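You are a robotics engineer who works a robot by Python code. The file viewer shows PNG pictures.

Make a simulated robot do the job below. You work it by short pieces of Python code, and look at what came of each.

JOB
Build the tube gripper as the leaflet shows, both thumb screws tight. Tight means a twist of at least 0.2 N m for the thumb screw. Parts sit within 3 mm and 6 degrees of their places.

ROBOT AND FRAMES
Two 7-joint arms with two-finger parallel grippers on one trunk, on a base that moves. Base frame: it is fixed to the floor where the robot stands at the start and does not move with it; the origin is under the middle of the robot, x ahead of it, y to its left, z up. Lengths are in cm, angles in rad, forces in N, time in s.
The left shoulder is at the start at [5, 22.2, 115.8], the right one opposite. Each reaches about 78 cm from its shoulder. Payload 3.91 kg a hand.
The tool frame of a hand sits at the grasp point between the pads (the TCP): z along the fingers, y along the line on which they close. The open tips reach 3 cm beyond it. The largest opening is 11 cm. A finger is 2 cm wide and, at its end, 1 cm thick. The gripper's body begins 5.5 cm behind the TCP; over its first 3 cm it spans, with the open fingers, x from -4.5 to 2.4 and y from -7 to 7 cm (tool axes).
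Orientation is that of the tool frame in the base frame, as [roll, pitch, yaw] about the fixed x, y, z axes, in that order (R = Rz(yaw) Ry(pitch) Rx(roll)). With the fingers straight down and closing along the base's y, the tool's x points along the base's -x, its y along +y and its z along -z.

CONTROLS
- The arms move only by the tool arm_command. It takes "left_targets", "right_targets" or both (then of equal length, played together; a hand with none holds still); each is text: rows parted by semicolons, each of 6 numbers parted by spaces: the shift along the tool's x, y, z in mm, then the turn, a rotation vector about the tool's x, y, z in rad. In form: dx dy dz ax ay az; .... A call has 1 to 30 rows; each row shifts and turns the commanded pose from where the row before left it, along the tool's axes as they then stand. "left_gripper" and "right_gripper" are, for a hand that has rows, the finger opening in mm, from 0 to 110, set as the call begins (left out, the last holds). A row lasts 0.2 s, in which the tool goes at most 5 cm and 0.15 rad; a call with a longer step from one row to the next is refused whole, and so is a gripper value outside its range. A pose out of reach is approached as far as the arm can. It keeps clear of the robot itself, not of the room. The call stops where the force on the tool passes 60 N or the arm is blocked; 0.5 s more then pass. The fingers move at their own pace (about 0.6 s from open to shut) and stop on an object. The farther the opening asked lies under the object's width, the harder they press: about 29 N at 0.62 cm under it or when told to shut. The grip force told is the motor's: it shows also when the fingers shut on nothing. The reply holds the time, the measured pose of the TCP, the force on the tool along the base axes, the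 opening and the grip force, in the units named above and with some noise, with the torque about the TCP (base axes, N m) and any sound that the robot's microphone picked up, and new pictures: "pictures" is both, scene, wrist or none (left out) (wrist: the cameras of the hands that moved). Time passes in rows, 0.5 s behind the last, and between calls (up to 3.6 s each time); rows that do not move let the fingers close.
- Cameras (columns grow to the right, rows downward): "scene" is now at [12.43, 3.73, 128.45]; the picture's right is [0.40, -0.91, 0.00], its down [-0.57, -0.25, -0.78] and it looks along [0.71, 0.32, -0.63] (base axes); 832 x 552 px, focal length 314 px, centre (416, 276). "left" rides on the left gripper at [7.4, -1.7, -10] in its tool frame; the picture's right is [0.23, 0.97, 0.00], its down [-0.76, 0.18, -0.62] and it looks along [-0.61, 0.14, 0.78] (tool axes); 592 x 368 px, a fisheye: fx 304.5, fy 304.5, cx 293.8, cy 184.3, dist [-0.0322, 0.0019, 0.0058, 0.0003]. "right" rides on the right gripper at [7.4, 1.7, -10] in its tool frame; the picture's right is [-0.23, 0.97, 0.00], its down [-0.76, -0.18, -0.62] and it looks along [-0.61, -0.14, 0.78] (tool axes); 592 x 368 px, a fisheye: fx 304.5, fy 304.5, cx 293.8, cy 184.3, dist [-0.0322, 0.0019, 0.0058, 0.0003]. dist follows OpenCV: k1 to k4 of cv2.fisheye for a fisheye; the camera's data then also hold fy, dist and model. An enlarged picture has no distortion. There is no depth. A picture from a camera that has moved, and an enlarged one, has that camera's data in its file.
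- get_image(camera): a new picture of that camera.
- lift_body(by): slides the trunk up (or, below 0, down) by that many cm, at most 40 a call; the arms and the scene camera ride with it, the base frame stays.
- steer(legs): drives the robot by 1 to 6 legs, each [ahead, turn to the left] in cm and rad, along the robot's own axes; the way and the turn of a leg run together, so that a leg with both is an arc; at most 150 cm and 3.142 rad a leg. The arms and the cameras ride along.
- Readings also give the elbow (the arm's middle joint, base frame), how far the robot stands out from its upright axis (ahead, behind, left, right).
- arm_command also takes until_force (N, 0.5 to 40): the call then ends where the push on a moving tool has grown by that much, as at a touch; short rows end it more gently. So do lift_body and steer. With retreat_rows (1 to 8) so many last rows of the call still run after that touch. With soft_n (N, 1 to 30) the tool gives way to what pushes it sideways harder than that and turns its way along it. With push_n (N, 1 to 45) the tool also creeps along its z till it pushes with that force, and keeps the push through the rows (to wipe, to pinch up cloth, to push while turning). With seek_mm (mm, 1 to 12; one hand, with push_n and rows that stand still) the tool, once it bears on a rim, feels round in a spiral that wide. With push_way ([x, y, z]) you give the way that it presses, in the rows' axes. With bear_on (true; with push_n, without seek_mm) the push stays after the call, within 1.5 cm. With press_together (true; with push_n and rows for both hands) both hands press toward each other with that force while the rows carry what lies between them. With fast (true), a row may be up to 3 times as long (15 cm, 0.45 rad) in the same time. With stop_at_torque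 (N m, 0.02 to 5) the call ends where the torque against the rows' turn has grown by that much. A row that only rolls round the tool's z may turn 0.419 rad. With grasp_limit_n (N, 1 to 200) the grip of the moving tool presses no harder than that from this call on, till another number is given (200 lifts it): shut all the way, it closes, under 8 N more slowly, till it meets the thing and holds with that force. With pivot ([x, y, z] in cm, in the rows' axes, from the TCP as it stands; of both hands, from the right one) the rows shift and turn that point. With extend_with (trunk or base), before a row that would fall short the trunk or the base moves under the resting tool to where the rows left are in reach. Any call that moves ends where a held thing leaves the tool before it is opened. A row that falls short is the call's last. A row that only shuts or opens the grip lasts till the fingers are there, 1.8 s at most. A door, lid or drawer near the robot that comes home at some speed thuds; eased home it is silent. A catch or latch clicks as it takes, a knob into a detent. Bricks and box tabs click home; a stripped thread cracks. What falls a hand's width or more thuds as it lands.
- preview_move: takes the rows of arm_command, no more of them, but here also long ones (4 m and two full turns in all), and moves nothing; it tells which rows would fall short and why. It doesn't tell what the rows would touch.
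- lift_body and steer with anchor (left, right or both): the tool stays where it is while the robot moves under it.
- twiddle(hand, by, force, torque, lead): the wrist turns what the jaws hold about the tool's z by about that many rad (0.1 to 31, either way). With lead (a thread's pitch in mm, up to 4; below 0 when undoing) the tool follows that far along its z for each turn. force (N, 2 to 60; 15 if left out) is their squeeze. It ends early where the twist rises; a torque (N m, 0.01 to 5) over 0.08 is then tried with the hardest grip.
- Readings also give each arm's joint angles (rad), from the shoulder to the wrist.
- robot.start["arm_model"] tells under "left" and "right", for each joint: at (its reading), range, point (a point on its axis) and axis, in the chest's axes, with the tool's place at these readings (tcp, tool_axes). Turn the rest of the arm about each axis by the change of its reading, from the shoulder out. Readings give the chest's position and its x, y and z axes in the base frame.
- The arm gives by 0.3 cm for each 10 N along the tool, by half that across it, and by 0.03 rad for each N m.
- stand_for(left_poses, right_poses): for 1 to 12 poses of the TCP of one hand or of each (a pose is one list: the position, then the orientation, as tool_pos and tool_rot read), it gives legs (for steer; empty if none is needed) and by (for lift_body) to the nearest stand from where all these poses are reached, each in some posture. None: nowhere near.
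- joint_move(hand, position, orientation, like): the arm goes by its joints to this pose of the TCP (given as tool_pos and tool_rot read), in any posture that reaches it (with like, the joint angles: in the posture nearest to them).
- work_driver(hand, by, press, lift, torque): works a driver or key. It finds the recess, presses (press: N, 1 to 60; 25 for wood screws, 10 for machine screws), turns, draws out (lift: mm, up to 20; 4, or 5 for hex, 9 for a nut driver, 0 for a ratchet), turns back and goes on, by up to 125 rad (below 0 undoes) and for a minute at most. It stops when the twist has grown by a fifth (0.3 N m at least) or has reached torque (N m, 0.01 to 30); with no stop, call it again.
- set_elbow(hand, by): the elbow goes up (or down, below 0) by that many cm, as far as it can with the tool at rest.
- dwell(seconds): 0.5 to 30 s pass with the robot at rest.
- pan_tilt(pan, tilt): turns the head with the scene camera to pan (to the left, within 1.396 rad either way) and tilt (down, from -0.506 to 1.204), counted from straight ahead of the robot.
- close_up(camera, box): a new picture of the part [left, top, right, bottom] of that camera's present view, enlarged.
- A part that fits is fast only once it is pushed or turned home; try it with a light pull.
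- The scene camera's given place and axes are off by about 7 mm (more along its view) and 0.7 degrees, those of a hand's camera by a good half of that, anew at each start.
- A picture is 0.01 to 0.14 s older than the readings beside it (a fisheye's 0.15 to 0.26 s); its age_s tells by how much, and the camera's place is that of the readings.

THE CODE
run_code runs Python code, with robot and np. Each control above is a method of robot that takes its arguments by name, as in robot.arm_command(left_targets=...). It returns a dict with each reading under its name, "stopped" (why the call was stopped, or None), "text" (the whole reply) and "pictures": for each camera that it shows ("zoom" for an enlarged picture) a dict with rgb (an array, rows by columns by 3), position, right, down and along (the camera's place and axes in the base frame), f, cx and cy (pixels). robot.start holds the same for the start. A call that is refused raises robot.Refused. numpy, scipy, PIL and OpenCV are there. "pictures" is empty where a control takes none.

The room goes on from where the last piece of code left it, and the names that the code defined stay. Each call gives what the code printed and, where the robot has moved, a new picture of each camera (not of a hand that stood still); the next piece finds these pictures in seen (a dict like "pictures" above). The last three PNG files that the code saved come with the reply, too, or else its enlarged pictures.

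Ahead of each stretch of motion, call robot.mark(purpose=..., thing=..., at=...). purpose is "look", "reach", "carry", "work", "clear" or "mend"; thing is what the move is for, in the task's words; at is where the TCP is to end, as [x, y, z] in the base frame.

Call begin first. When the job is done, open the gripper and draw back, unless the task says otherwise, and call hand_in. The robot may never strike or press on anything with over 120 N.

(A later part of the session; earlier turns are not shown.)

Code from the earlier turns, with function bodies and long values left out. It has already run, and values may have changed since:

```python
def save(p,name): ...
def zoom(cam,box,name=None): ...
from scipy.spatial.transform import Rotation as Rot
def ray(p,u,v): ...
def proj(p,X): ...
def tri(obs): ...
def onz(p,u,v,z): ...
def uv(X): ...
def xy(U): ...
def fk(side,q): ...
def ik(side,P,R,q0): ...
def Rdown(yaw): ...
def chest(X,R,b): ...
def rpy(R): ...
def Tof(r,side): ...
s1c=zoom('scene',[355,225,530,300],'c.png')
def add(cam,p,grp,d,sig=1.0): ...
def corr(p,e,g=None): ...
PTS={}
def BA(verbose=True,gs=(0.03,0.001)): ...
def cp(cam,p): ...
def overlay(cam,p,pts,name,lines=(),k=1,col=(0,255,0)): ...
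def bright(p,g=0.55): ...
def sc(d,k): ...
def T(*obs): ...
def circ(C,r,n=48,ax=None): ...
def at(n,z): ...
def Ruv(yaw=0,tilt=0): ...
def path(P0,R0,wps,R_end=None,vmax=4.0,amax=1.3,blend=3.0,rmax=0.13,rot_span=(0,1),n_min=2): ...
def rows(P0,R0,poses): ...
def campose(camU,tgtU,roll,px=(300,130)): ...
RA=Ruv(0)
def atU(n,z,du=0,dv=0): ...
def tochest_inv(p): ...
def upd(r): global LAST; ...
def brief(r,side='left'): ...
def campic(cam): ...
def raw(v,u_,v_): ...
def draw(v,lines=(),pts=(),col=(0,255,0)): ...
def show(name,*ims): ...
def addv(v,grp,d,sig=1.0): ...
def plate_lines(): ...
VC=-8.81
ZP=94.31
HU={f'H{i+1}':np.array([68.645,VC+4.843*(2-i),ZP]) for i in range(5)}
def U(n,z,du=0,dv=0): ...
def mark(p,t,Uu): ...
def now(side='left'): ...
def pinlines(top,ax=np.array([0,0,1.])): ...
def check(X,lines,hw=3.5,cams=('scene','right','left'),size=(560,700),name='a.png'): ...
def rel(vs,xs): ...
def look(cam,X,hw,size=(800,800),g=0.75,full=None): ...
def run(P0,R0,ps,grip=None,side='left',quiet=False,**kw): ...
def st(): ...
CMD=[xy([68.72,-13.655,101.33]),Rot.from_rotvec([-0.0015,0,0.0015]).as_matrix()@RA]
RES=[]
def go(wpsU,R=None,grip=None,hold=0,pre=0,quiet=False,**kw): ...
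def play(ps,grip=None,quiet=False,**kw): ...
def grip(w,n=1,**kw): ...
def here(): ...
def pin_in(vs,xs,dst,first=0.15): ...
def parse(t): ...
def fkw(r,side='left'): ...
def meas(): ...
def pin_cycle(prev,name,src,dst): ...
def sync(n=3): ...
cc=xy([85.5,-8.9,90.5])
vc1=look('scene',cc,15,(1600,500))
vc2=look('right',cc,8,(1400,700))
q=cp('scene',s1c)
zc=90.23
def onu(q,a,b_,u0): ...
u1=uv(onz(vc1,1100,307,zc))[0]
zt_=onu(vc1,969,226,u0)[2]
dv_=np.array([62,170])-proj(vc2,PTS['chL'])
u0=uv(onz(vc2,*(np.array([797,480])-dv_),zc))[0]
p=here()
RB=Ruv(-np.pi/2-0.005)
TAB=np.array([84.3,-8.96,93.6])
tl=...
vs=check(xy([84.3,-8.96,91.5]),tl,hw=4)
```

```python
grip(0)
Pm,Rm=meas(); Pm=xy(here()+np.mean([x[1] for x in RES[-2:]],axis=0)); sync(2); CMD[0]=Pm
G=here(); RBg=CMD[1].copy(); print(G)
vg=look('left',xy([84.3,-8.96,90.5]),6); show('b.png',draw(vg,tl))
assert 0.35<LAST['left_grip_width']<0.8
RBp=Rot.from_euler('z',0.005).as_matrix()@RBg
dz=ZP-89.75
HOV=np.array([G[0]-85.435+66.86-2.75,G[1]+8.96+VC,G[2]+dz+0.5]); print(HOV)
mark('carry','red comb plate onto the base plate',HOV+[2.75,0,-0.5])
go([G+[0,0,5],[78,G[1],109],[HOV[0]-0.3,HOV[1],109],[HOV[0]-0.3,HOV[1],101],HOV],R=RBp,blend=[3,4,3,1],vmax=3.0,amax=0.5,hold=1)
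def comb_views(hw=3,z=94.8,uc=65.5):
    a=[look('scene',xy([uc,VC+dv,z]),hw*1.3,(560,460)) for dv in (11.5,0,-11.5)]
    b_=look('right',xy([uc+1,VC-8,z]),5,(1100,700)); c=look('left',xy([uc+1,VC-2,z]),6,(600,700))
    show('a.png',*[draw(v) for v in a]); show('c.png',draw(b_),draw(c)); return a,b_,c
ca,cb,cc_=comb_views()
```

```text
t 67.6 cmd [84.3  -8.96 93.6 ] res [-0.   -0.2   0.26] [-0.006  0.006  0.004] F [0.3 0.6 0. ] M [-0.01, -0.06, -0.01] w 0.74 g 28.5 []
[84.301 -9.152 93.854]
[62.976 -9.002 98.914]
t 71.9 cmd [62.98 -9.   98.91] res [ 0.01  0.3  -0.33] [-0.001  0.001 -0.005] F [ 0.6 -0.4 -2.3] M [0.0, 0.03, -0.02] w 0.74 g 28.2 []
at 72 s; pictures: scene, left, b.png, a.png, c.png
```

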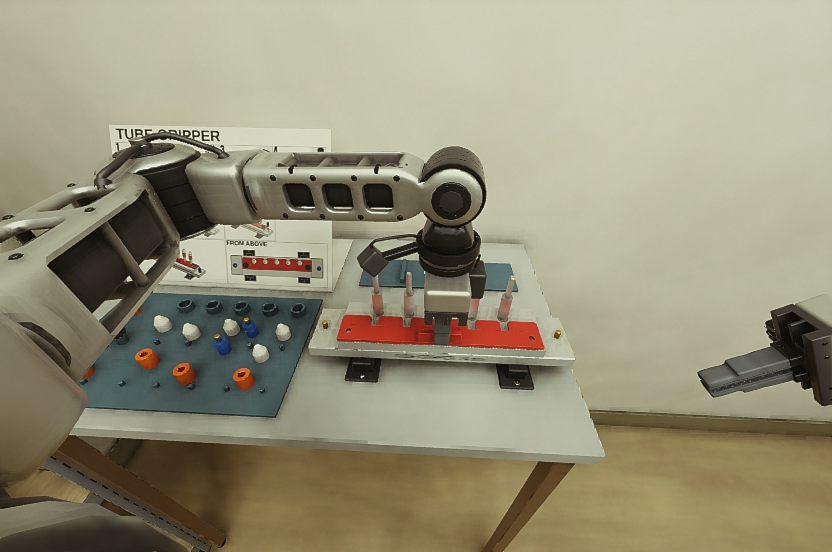

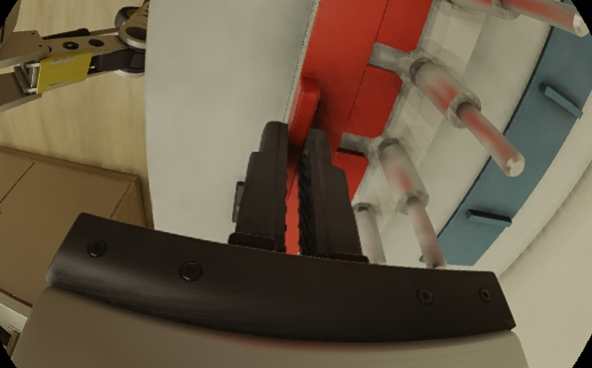

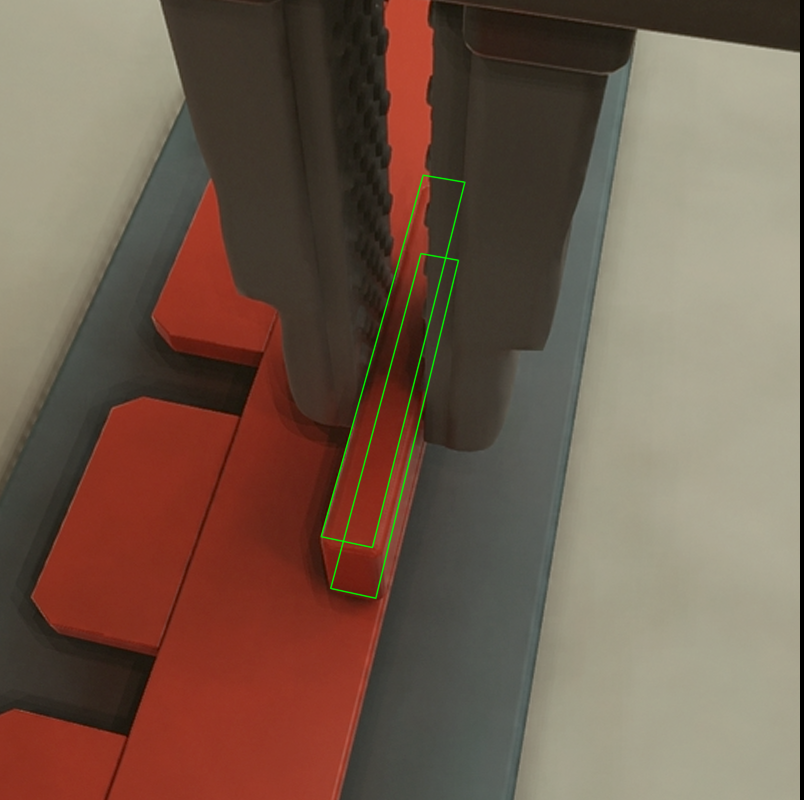

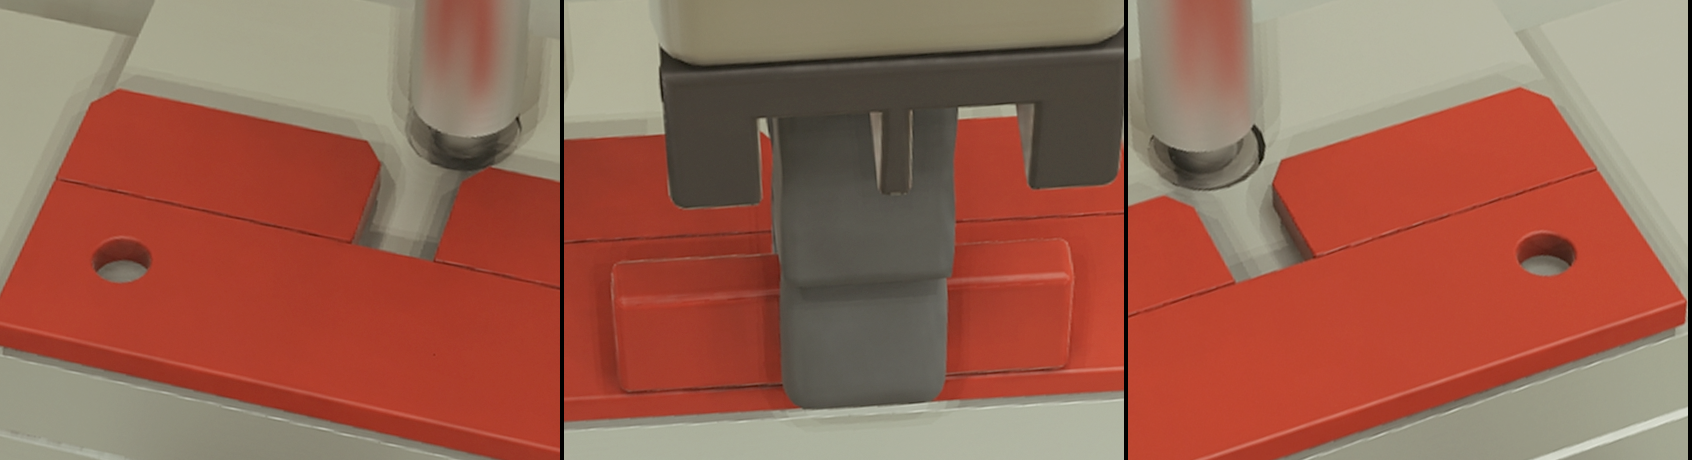

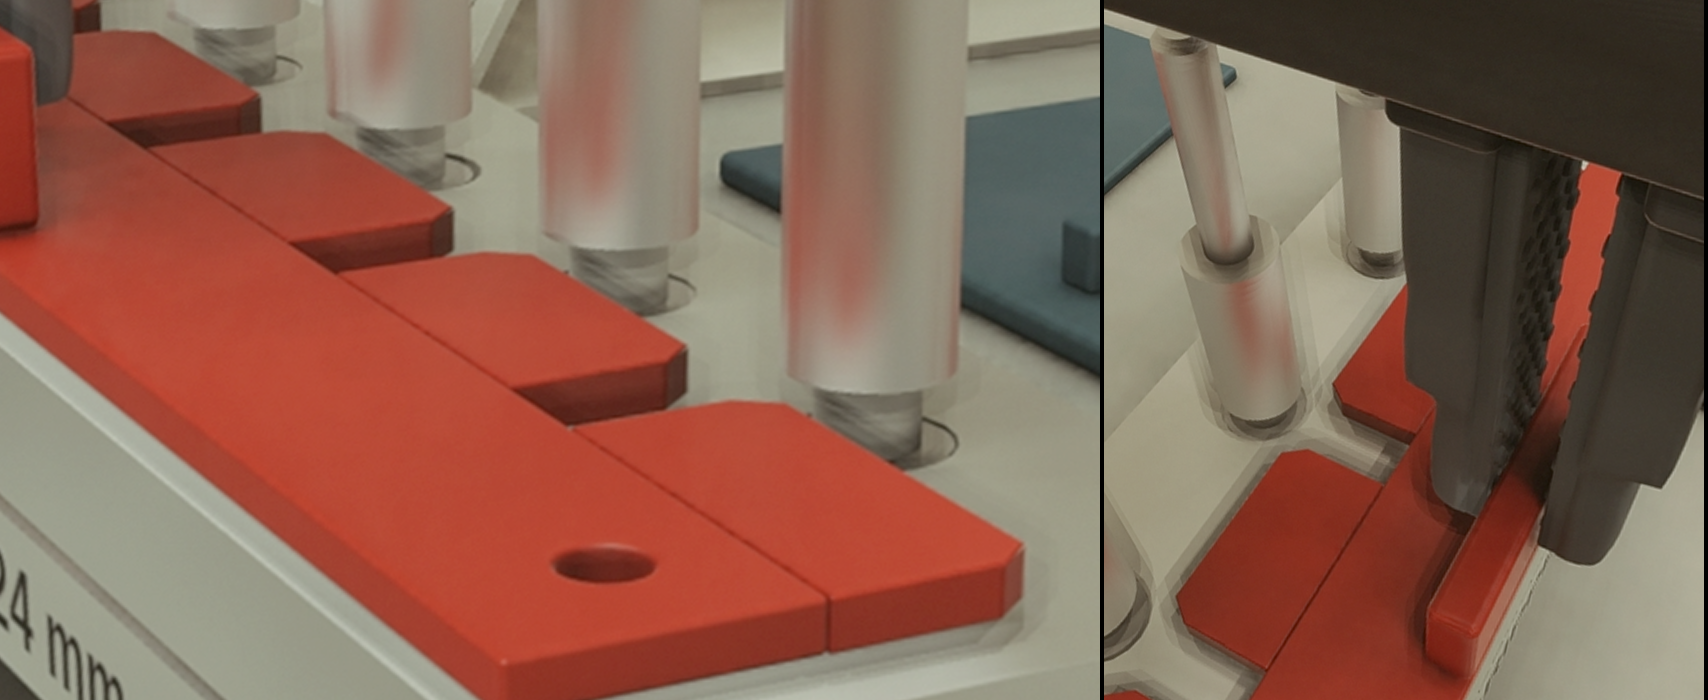

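```python
for z in (94.85,94.95,95.05,95.15):
    print(z,'hL',uv(onz(ca[0],122,260,z)),'hR',uv(onz(ca[2],418,254,z)),'slot1',uv(onz(ca[0],352,242,z))[:2],uv(onz(ca[0],435,261,z))[:2],'slot5',uv(onz(ca[2],1237-1128,283,z))[:2],uv(onz(ca[2],1319-1128,257,z))[:2])
print('H1',uv(onz(ca[0],466,134,ZP)),'H5',uv(onz(ca[2],1207-1128,153,ZP)))
print('plate front L',uv(onz(ca[0],4,348,ZP)),'R',uv(onz(ca[2],1673-1128,327,ZP)))
# right camera, re-aimed on the hole of pin 5
dv_=np.array([867,442])-proj(cb,xy(HU['H5'])); print(dv_, np.array([607,288])-proj(cb,xy(HU['H4'])))
X,e=tri([(ca[2],418,254),(cb,604-dv_[0],563-dv_[1])]); print(uv(X),e)
print(RES[-3:])
```

```text
94.85 hL [64.295  4.607 94.85 ] hR [ 64.265 -21.85   94.85 ] slot1 [65.522  1.655] [65.504  0.461] slot5 [ 65.471 -17.737] [ 65.474 -18.956]
94.95 hL [64.209  4.575 94.95 ] hR [ 64.18  -21.807  94.95 ] slot1 [65.432  1.632] [65.415  0.441] slot5 [ 65.382 -17.705] [ 65.385 -18.921]
95.05 hL [64.124  4.543 95.05 ] hR [ 64.094 -21.763  95.05 ] slot1 [65.343  1.608] [65.325  0.421] slot5 [ 65.293 -17.673] [ 65.296 -18.886]
95.15 hL [64.038  4.511 95.15 ] hR [ 64.009 -21.72   95.15 ] slot1 [65.254  1.585] [65.236  0.401] slot5 [ 65.204 -17.642] [ 65.207 -18.851]
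H1 [68.522  0.773 94.31 ] H5 [ 68.52  -18.469  94.31 ]
plate front L [62.75   5.815 94.31 ] R [ 62.767 -23.091  94.31 ]
[19.608 22.213] [12.038 15.407]
[ 64.169 -21.782  95.065] [0.07, 0.07]
[(array([84.3 , -8.96, 93.6 ]), array([ 0.004, -0.18 ,  0.253]), array([-0.006,  0.007,  0.004])), (array([84.3 , -8.96, 93.6 ]), array([-0.002, -0.205,  0.255]), array([-0.006,  0.006,  0.004])), (array([62.976, -9.002, 98.914]), array([ 0.005,  0.301, -0.33 ]), array([-0.001,  0.001, -0.005]))]
at 72 s; pictures: none, as the robot has not moved
```

```python
CMD[0]=CMD[0]+xy([0,0.29,-0.3]); CMD[1]=Rot.from_rotvec([0,0,-0.0045]).as_matrix()@CMD[1]
RBp=CMD[1].copy(); p=here()
go([p+[0.1,-0.2,-0.08],p+[0.1,-0.2,-0.6]],R=RBp,vmax=0.15,amax=0.12,blend=0.03,until_force=2.5)
ca,cb,cc_=comb_views()
```

```text
t 73.3 cmd [63.08 -8.91 98.4 ] res [ 0.09 -0.07  0.01] [ 0.     0.001 -0.   ] F [-0.3  0.2 -2.8] M [0.01, 0.05, -0.02] w 0.74 g 29.1 ['stopped in row 5 (left hand): the force on the tool changed by as much as was asked; the commanded pose now li']
at 73 s; pictures: scene, a.png, c.png
```

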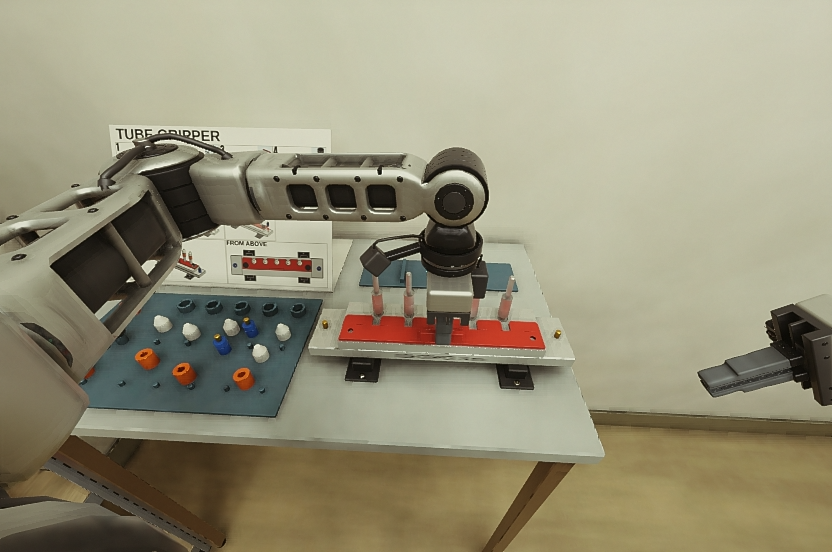

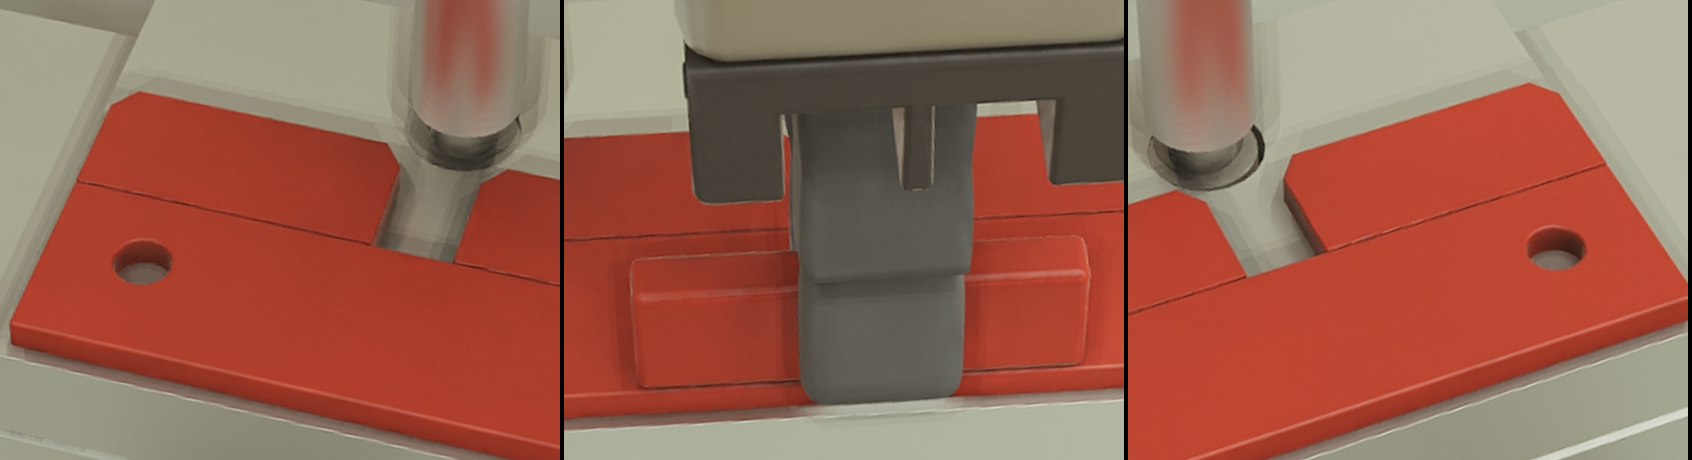

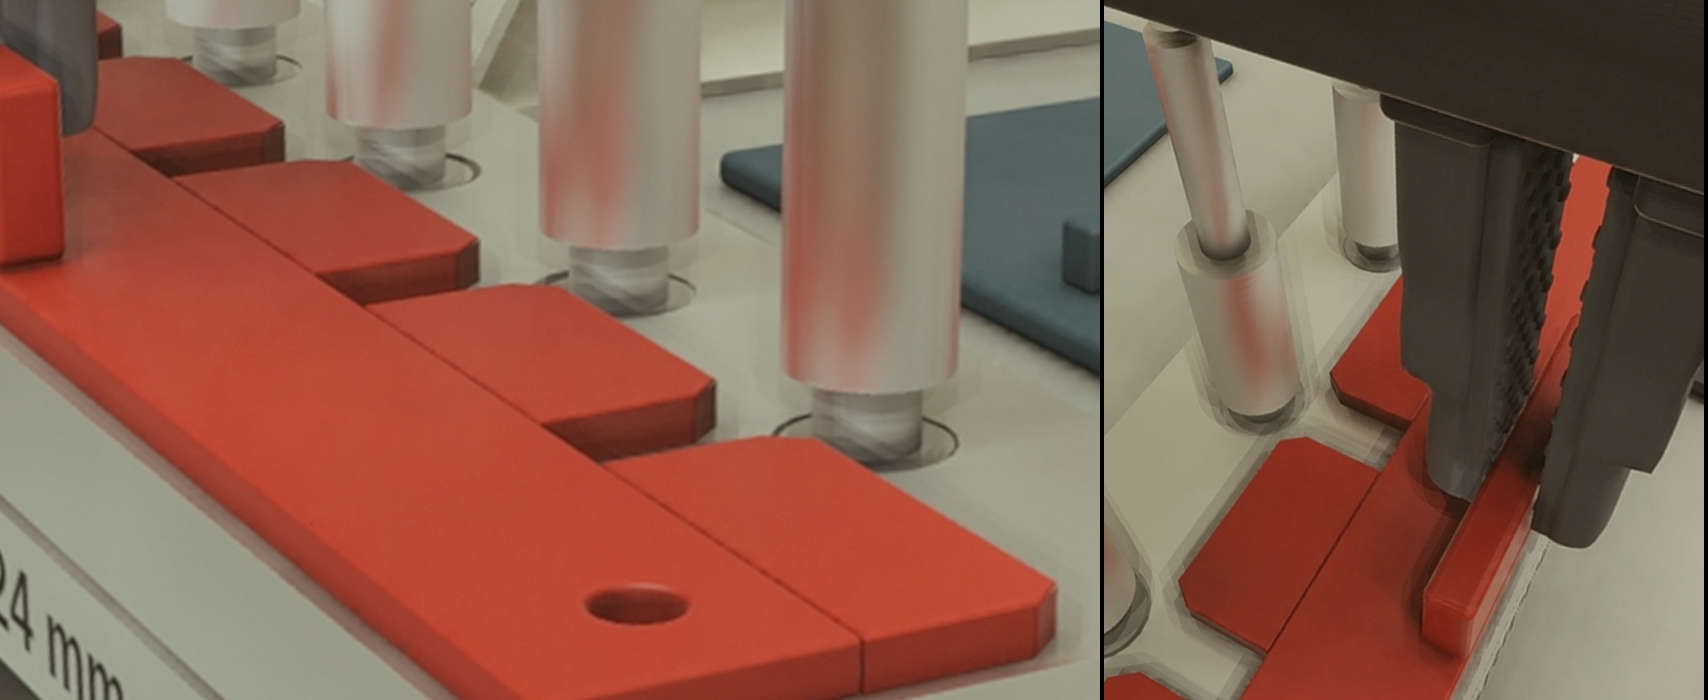

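```python
hl=uv(onz(ca[0],143,261,94.8)); hr=uv(onz(ca[2],1556-1128,248,94.8)); print(hl,hr,(hl+hr)/2)
dv=VC-(hl[1]+hr[1])/2; need=66.86-(hl[0]+hr[0])/2; print(dv,need)
p=here()
mark('work','red comb plate into the grooves of the pins',p+[need,dv,0])
go([p+[0.3,dv,0.02],p+[need+0.2,dv,0.02]],R=RBp,vmax=0.3,amax=0.2,blend=0.05,until_force=7)
ca,cb,cc_=comb_views(uc=67.5)
```

```text
[64.402  4.338 94.8  ] [ 64.357 -22.048  94.8  ] [64.379 -8.855 94.8  ]
0.04484688169728024 2.4805235303414293
t 75.6 cmd [65.76 -8.87 98.42] res [ 0.   -0.1   0.15] [ 0. -0.  0.] F [-2.3  1.1 -3. ] M [-0.01, 0.16, 0.02] w 0.74 g 29.0 []
at 76 s; pictures: scene, left, a.png, c.png
```

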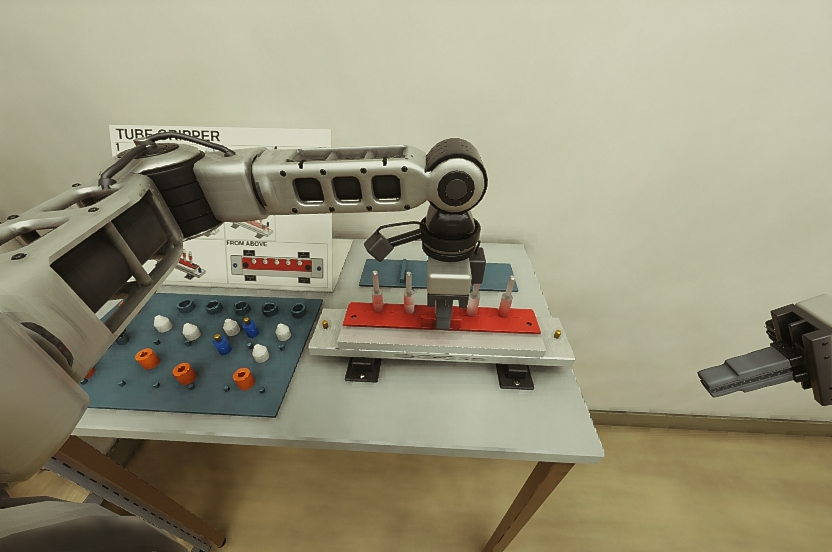

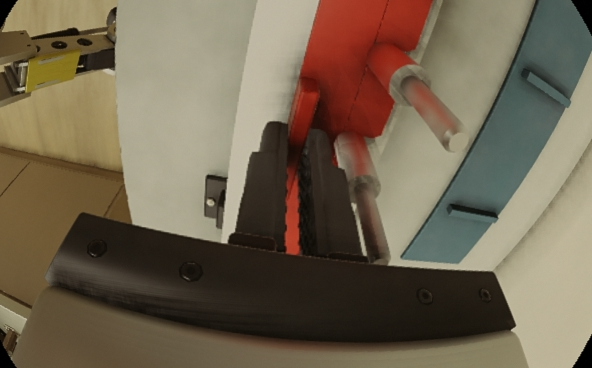

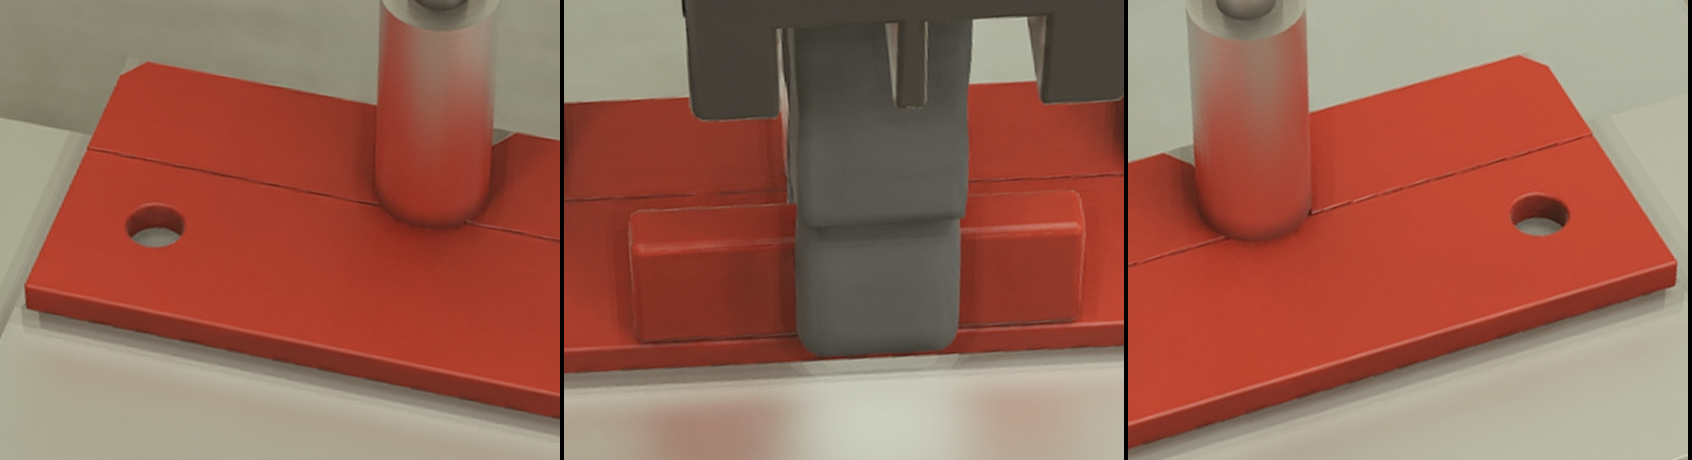

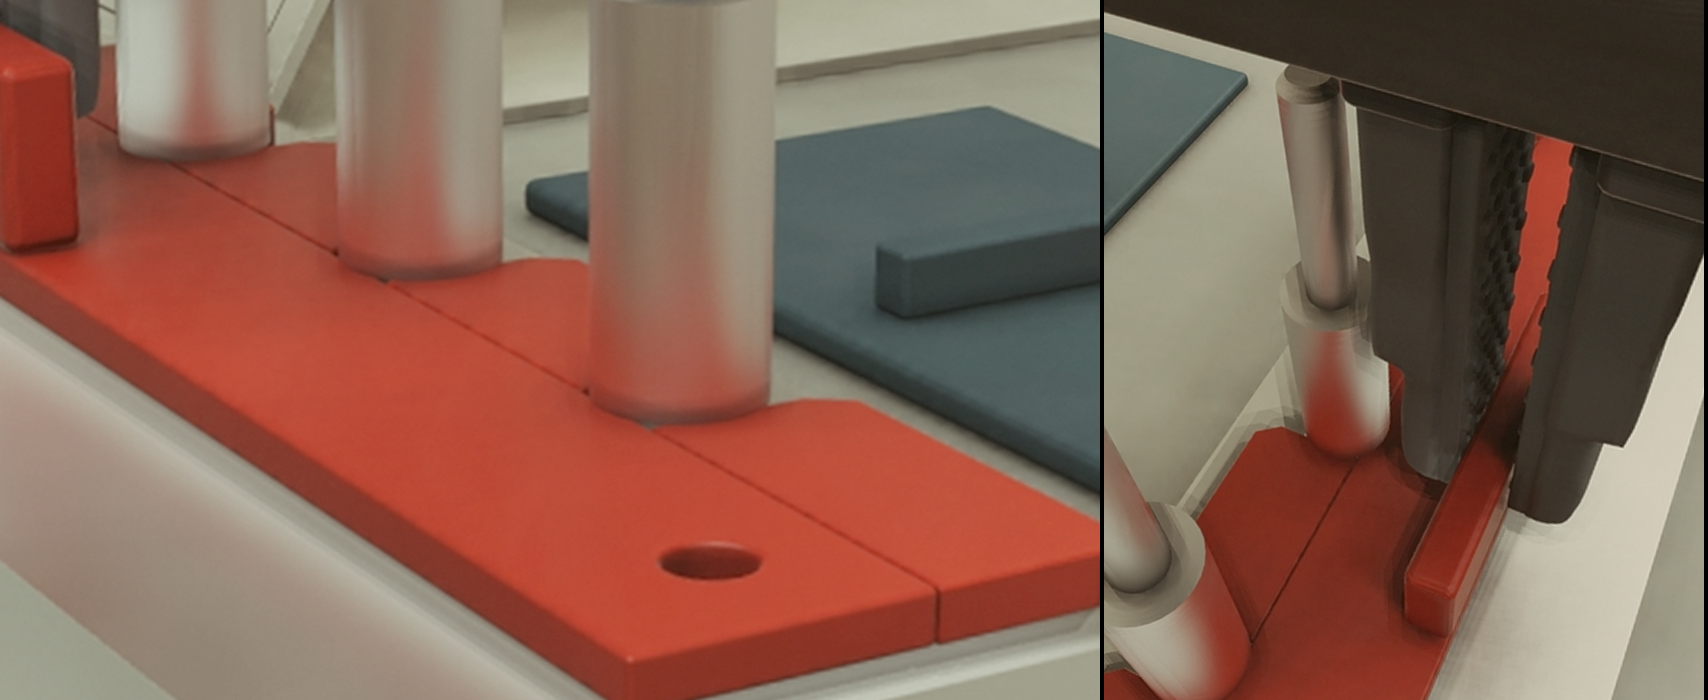

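```python
for z in (94.8,94.9,95.0):
    print(uv(onz(ca[0],156,225,z)),uv(onz(ca[2],1540-1128,215,z)))
print(HU['sL'],HU['sR'])
ims=[]
for n in ('sL','sR'):
    v=look('scene',xy(U(n,94.6)),1.2,(500,500)); ims.append(draw(v,[circ(xy(HU[n]),0.33),circ(xy(U(n,94.9)),0.41)]))
v=look('left',xy(U('sL',94.6)),1.2,(500,500)) if 0 else None
show('a.png',*ims)
```

```text
[67.13   4.382 94.8  ] [ 67.074 -22.132  94.8  ]
[67.037  4.351 94.9  ] [ 66.98  -22.087  94.9  ]
[66.943  4.32  95.   ] [ 66.887 -22.043  95.   ]
[66.86   4.395 94.31 ] [ 66.86  -22.015  94.31 ]
at 76 s; pictures: a.png
```

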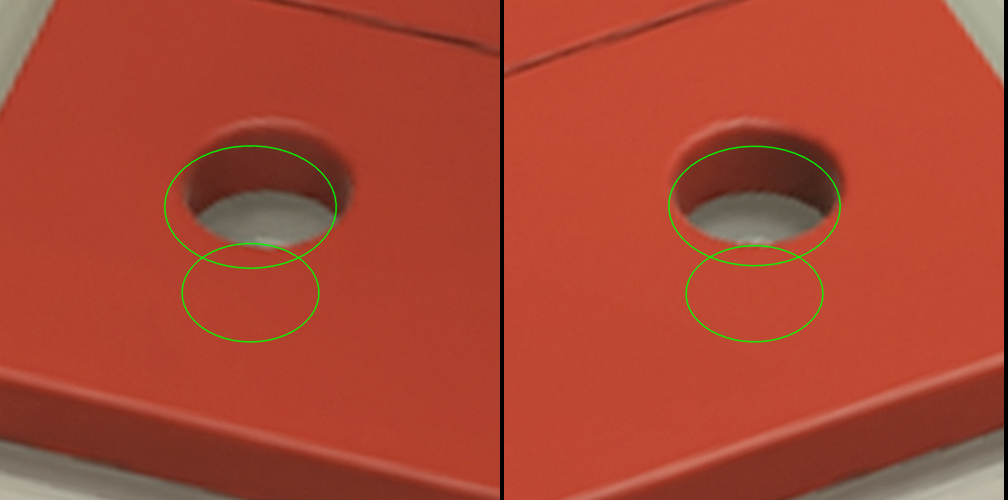

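```python
p=here()
mark('carry','red comb plate down onto the base plate',p+[-0.13,0.05,-0.16])
go([p+[-0.13,0.05,-0.16]],R=RBp,vmax=0.15,amax=0.12,hold=2)
def hole_views(z=94.8):
    ims=[];V=[]
    for n in ('sL','sR'):
        v=look('scene',xy(U(n,94.6)),1.2,(500,500)); V.append(v); ims.append(draw(v,[circ(xy(HU[n]),0.33),circ(xy(U(n,z)),0.41)]))
    show('b.png',*ims); return V
ca,cb,cc_=comb_views(uc=67.5); hv=hole_views()
```

```text
t 76.5 cmd [65.63 -8.82 98.26] res [ 0.07 -0.01  0.12] [ 0.    -0.006  0.001] F [-0.5 -0.9 -1.7] M [-0.03, 0.03, -0.04] w 0.74 g 29.3 []
at 77 s; pictures: scene, a.png, c.png, b.png
```

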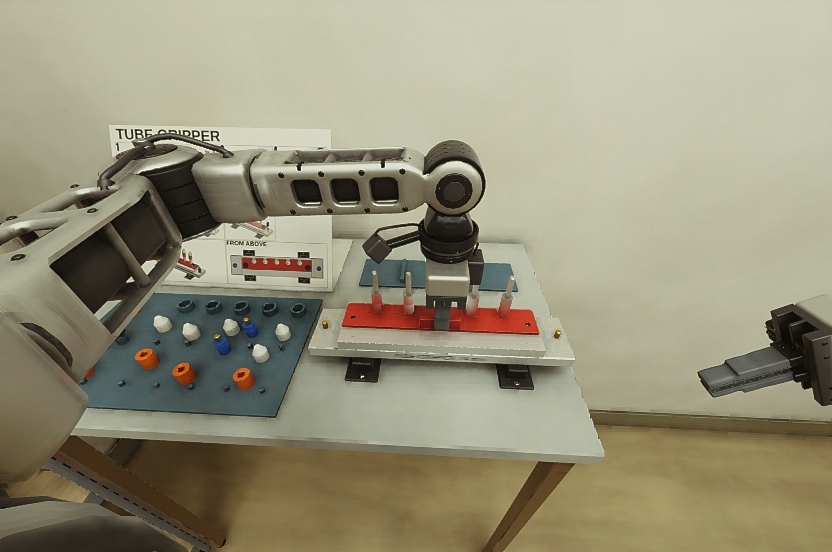

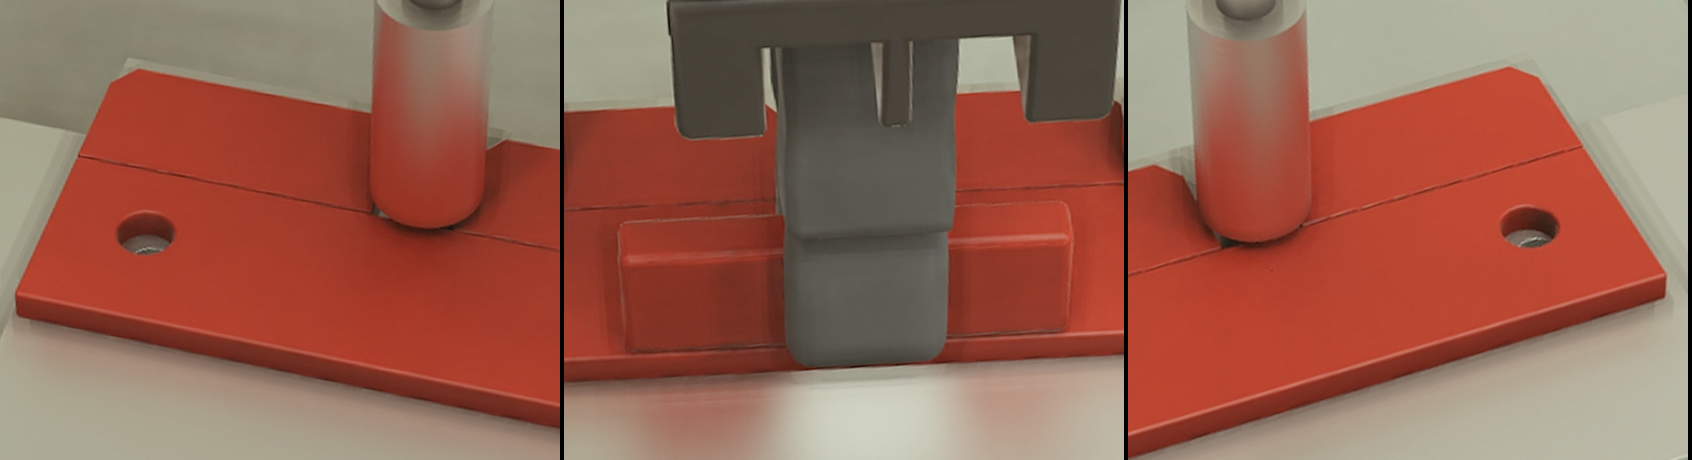

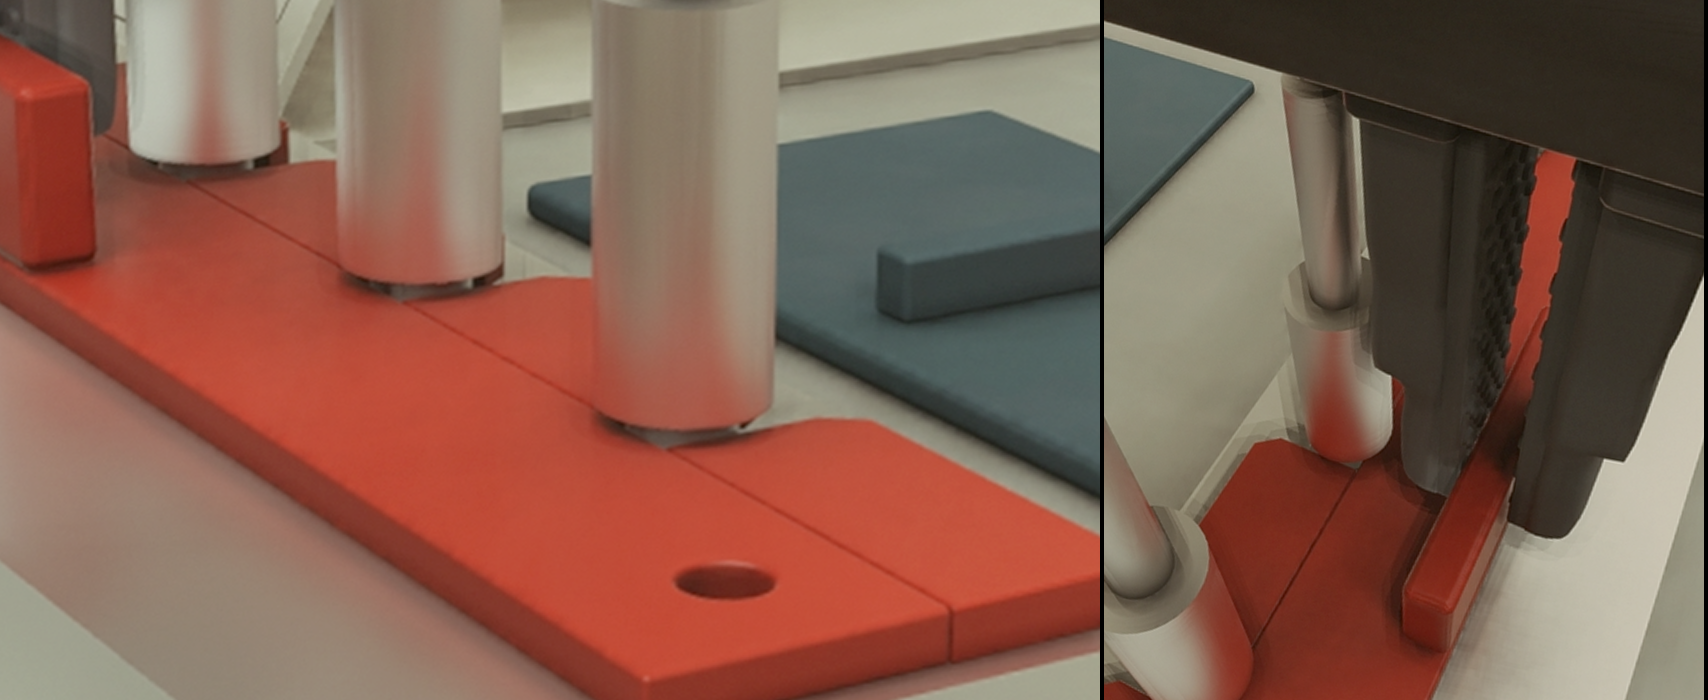

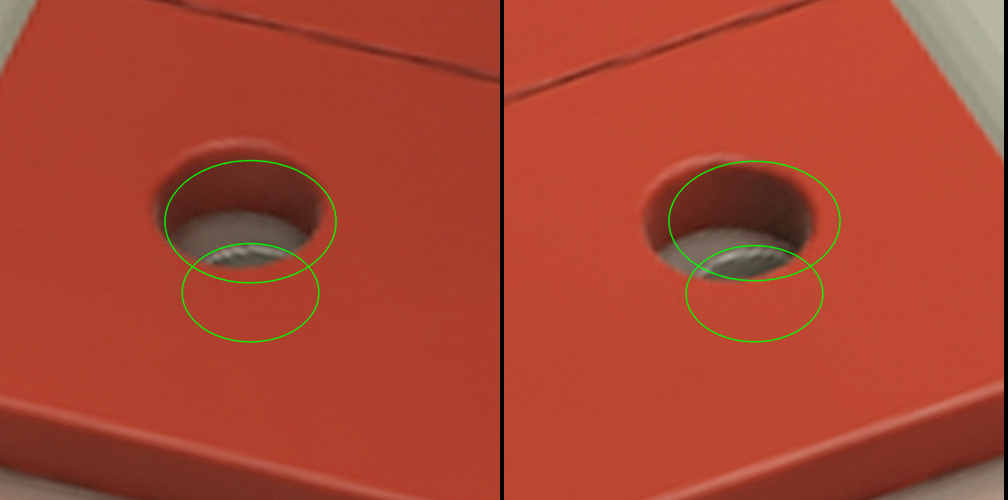

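```python
p=here()
go([p+[-0.08,-0.085,0]],R=RBp,vmax=0.15,amax=0.12,hold=2)
hv=hole_views()
```

```text
t 77.4 cmd [65.55 -8.9  98.26] res [ 0.07 -0.05  0.12] [-0.001 -0.006  0.001] F [ 0.3  1.  -0.9] M [-0.02, -0.03, 0.04] w 0.74 g 28.7 []
at 77 s; pictures: scene, b.png
```

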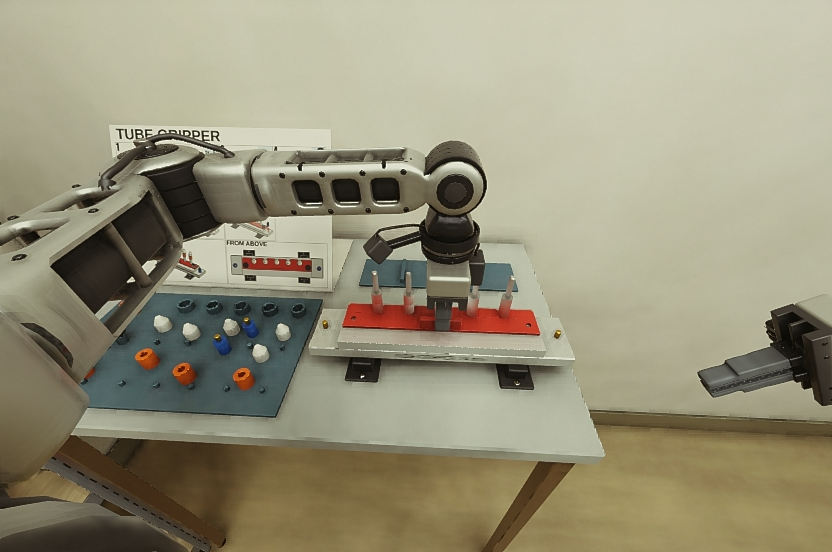

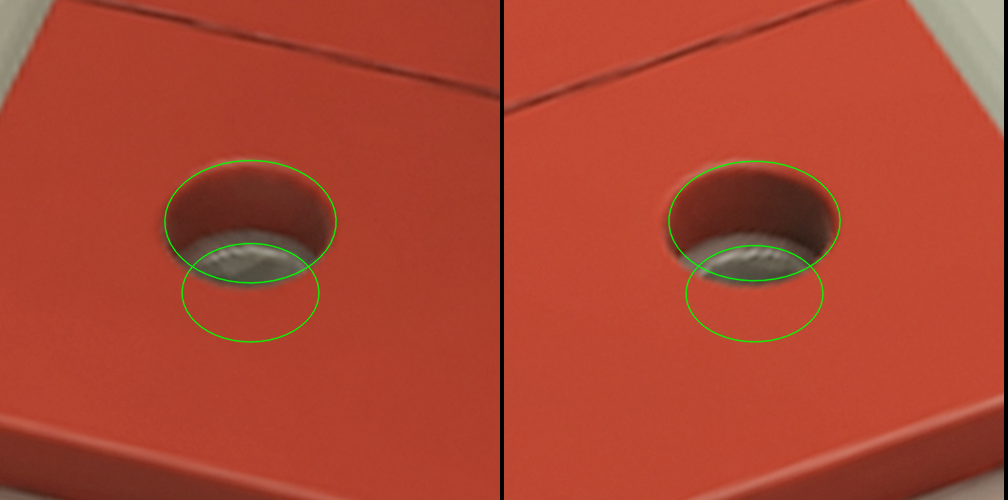

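```python
p=here()
mark('clear','red comb plate',p+[-1,0,5]); grip(11.5)
RS=Ruv(np.radians(-72))
mark('reach','first thumb screw',U('T2',93.9))
go([p+[-0.03,0,2.6],[62,p[1]+1.5,106],[62,20,106],U('T2',104),U('T2',99.5)],R=RS,blend=[0.9,2.5,6,4],vmax=4.5,amax=0.5,rot_span=(0.3,0.9),hold=1)
hv=hole_views()
vT=look('left',PTS['T2']-[0,0,1],3.5,(700,700)); vT2=look('scene',PTS['T2']-[0,0,1],3.5,(700,700))
def screwlines(top): return [circ(top,1.13),circ(top-[0,0,0.13],1.27),circ(top-[0,0,1.25],1.27)]
show('a.png',draw(vT,screwlines(PTS['T2'])),draw(vT2,screwlines(PTS['T2'])))
print(LAST['left_joint angles'])
```

```text
t 78.2 cmd [65.55 -8.9  98.26] res [0.07 0.   0.01] [ 0.    -0.007  0.001] F [-0.7 -0.1  0. ] M [-0.01, 0.0, 0.02] w 1.16 g 0.1 []
t 83.1 cmd [65.18 42.87 99.5 ] res [-0.07 -0.17  0.29] [ 0.007  0.001 -0.001] F [ 0.8 -0.6 -0.1] M [-0.01, 0.02, 0.03] w 1.16 g 0.1 []
[1.522, 1.93, -1.485, 1.663, 1.585, -1.609, -1.162]
at 83 s; pictures: scene, left, b.png, a.png
```

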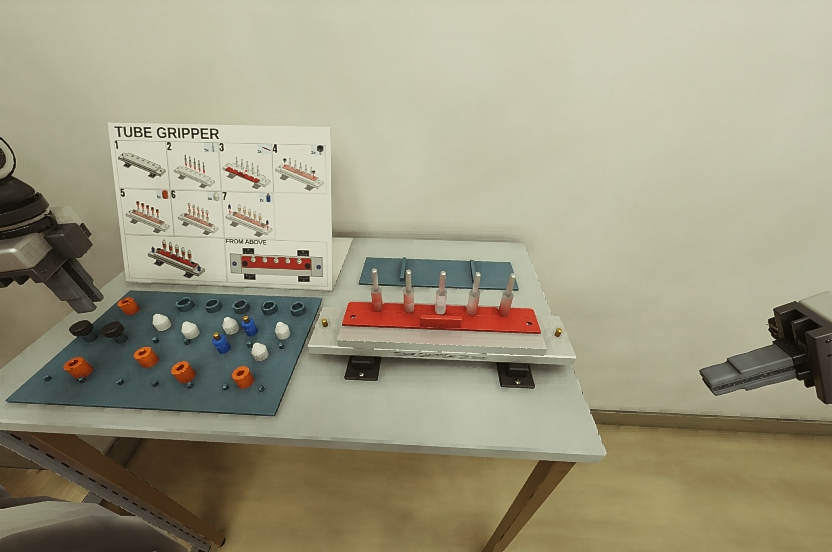

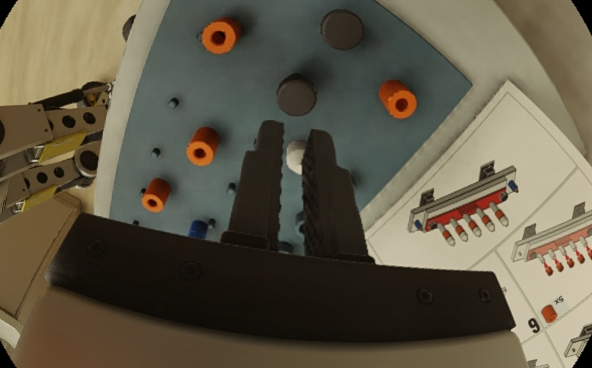

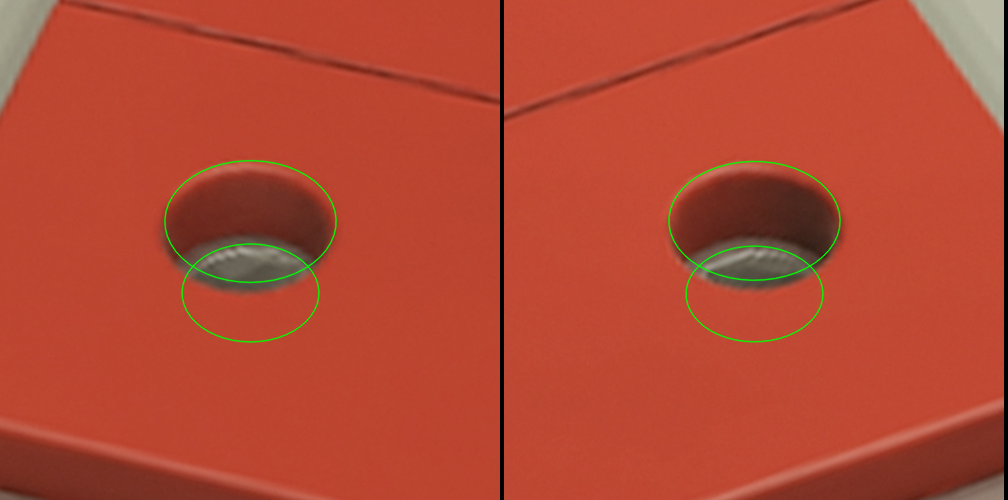

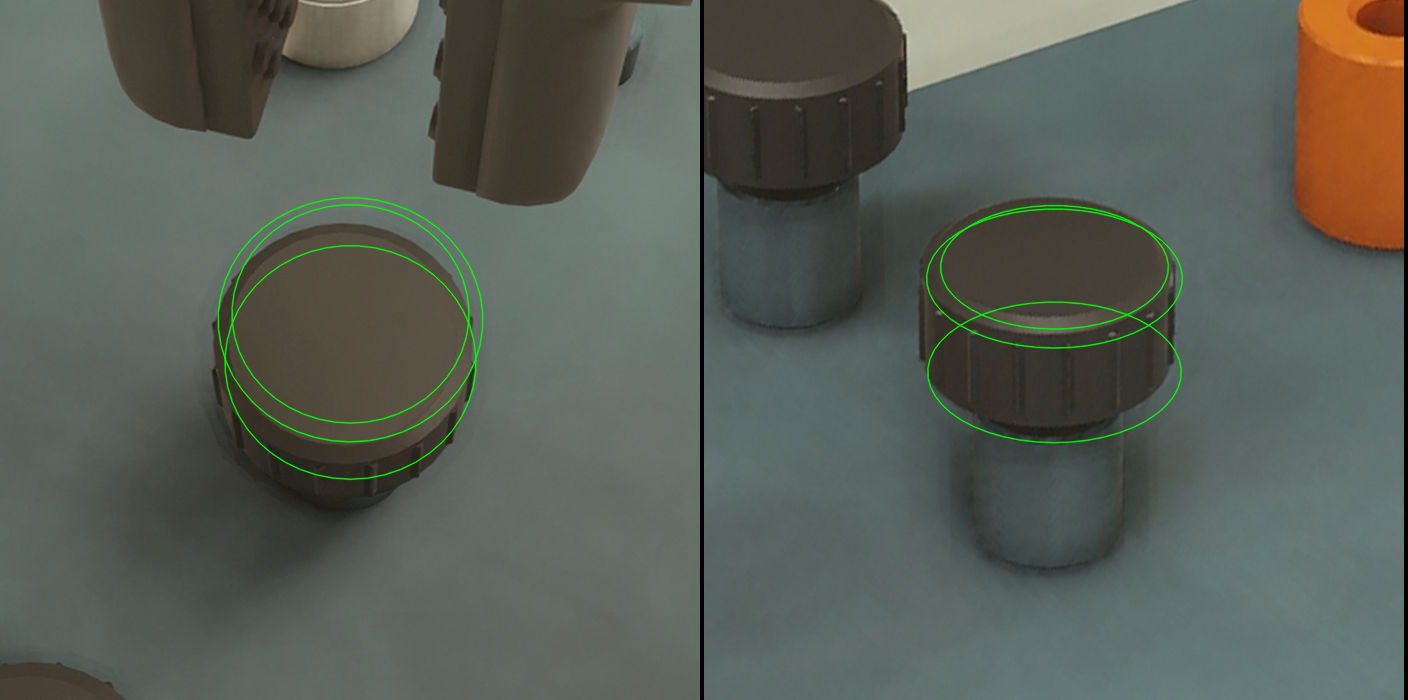

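```python
X,e=tri([(vT,344,340),(vT2,343,257)]); print(uv(X),uv(PTS['T2']),e)
KP=[np.diag([0.15**2]*3+[0.005**2]*3)]
def skew(a): return np.array([[0,-a[2],a[1]],[a[2],0,-a[0]],[-a[1],a[0],0]])
def kf_update(Pm,Rm,sp=0.09,sr=0.003):
    z=np.r_[Pm-CMD[0],Rot.from_matrix(Rm@CMD[1].T).as_rotvec()]
    K=KP[0]@np.linalg.inv(KP[0]+np.diag([sp**2]*3+[sr**2]*3)); x=K@z
    KP[0]=(np.eye(6)-K)@KP[0]; CMD[0]=CMD[0]+x[:3]; CMD[1]=Rot.from_rotvec(x[3:]).as_matrix()@CMD[1]
def report(r,Pm,Rm):
    res=uv(Pm-CMD[0]); rr=Rot.from_matrix(Rm@CMD[1].T).as_rotvec(); RES.append((uv(CMD[0]),res,rr))
    ex=[l for l in r['text'].split('\n') if not l.startswith(('time_s','left_','right_','trunk','robot x','stands out','chest','head pan','left joints allow'))]
    yaw=np.degrees(Rot.from_matrix(Rm@RA.T).as_euler('zyx')[0])
    print('t',r['time_s'],'cmd',uv(CMD[0]).round(2),'yaw',round(yaw,1),'res',res.round(2),rr.round(3),'F',uv(r['left_contact_force']).round(1),'M',r['left_wrist_torque'],'w',r['left_grip_width'],'g',r['left_gripper_force'],[e[:(70 if 'by as much as was asked' in e else 400)] for e in ex])
def play(ps,grip=None,quiet=False,kf=True,**kw):
    P0,R0=CMD
    r=run(P0,R0,ps,grip,'left',True,**kw); Pm,Rm=meas()
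    if r['stopped']:
        pts=[P0]+[p for p,_ in ps]; Rs=[R0]+[q for _,q in ps]; best=None
        for i in range(len(ps)):
            a,c=pts[i],pts[i+1]; t=np.clip((Pm-a)@(c-a)/max((c-a)@(c-a),1e-9),0,1); X=a+t*(c-a); e=np.linalg.norm(X-Pm)+Rot.from_matrix(Rm@Rs[i+1].T).magnitude()
            if best is None or e<best[0]: best=(e,X,Rs[i+1])
        CMD[:]=best[1],best[2]
    else: CMD[:]=ps[-1]
    if 'push_n' in kw: CMD[0]=CMD[0]+CMD[1][:,2]*((Pm-CMD[0])@CMD[1][:,2])
    Fm=np.eye(6); Fm[:3,3:]=-skew(CMD[0]-P0); KP[0]=Fm@KP[0]@Fm.T+np.diag([0.015**2]*3+[0.0003**2]*3)
    if r['stopped'] or 'push_n' in kw or 'soft_n' in kw: KP[0]=KP[0]+np.diag([0.08**2]*3+[0.003**2]*3)
    report(r,Pm,Rm)
    if kf and not r['stopped'] and 'push_n' not in kw and np.linalg.norm(r['left_contact_force'])<3: kf_update(Pm,Rm)
    return r
kf_update(*meas())
TG=(uv(X)+uv(PTS['T2']))/2; TG[2]=93.95; print(TG)
mark('reach','first thumb screw',TG)
go([[*TG[:2],97.5],TG],R=RS,grip=36,vmax=1.3,amax=0.4,blend=0.8,hold=1)
vs=check(xy([*TG[:2],91.5]),screwlines(X),hw=3.5,cams=('scene','left'),size=(700,700))
```

```text
[65.152 43.102 91.881] [65.177 42.871 91.928] [0.08, 0.08]
[65.164 42.986 93.95 ]
t 85.1 cmd [65.16 42.99 93.95] yaw -71.6 res [-0.01  0.02 -0.11] [-0.002  0.001  0.008] F [-1.2 -0.3 -0.5] M [0.0, 0.0, 0.01] w 3.55 g 0.1 []
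at 85 s; pictures: scene, left, a.png
```

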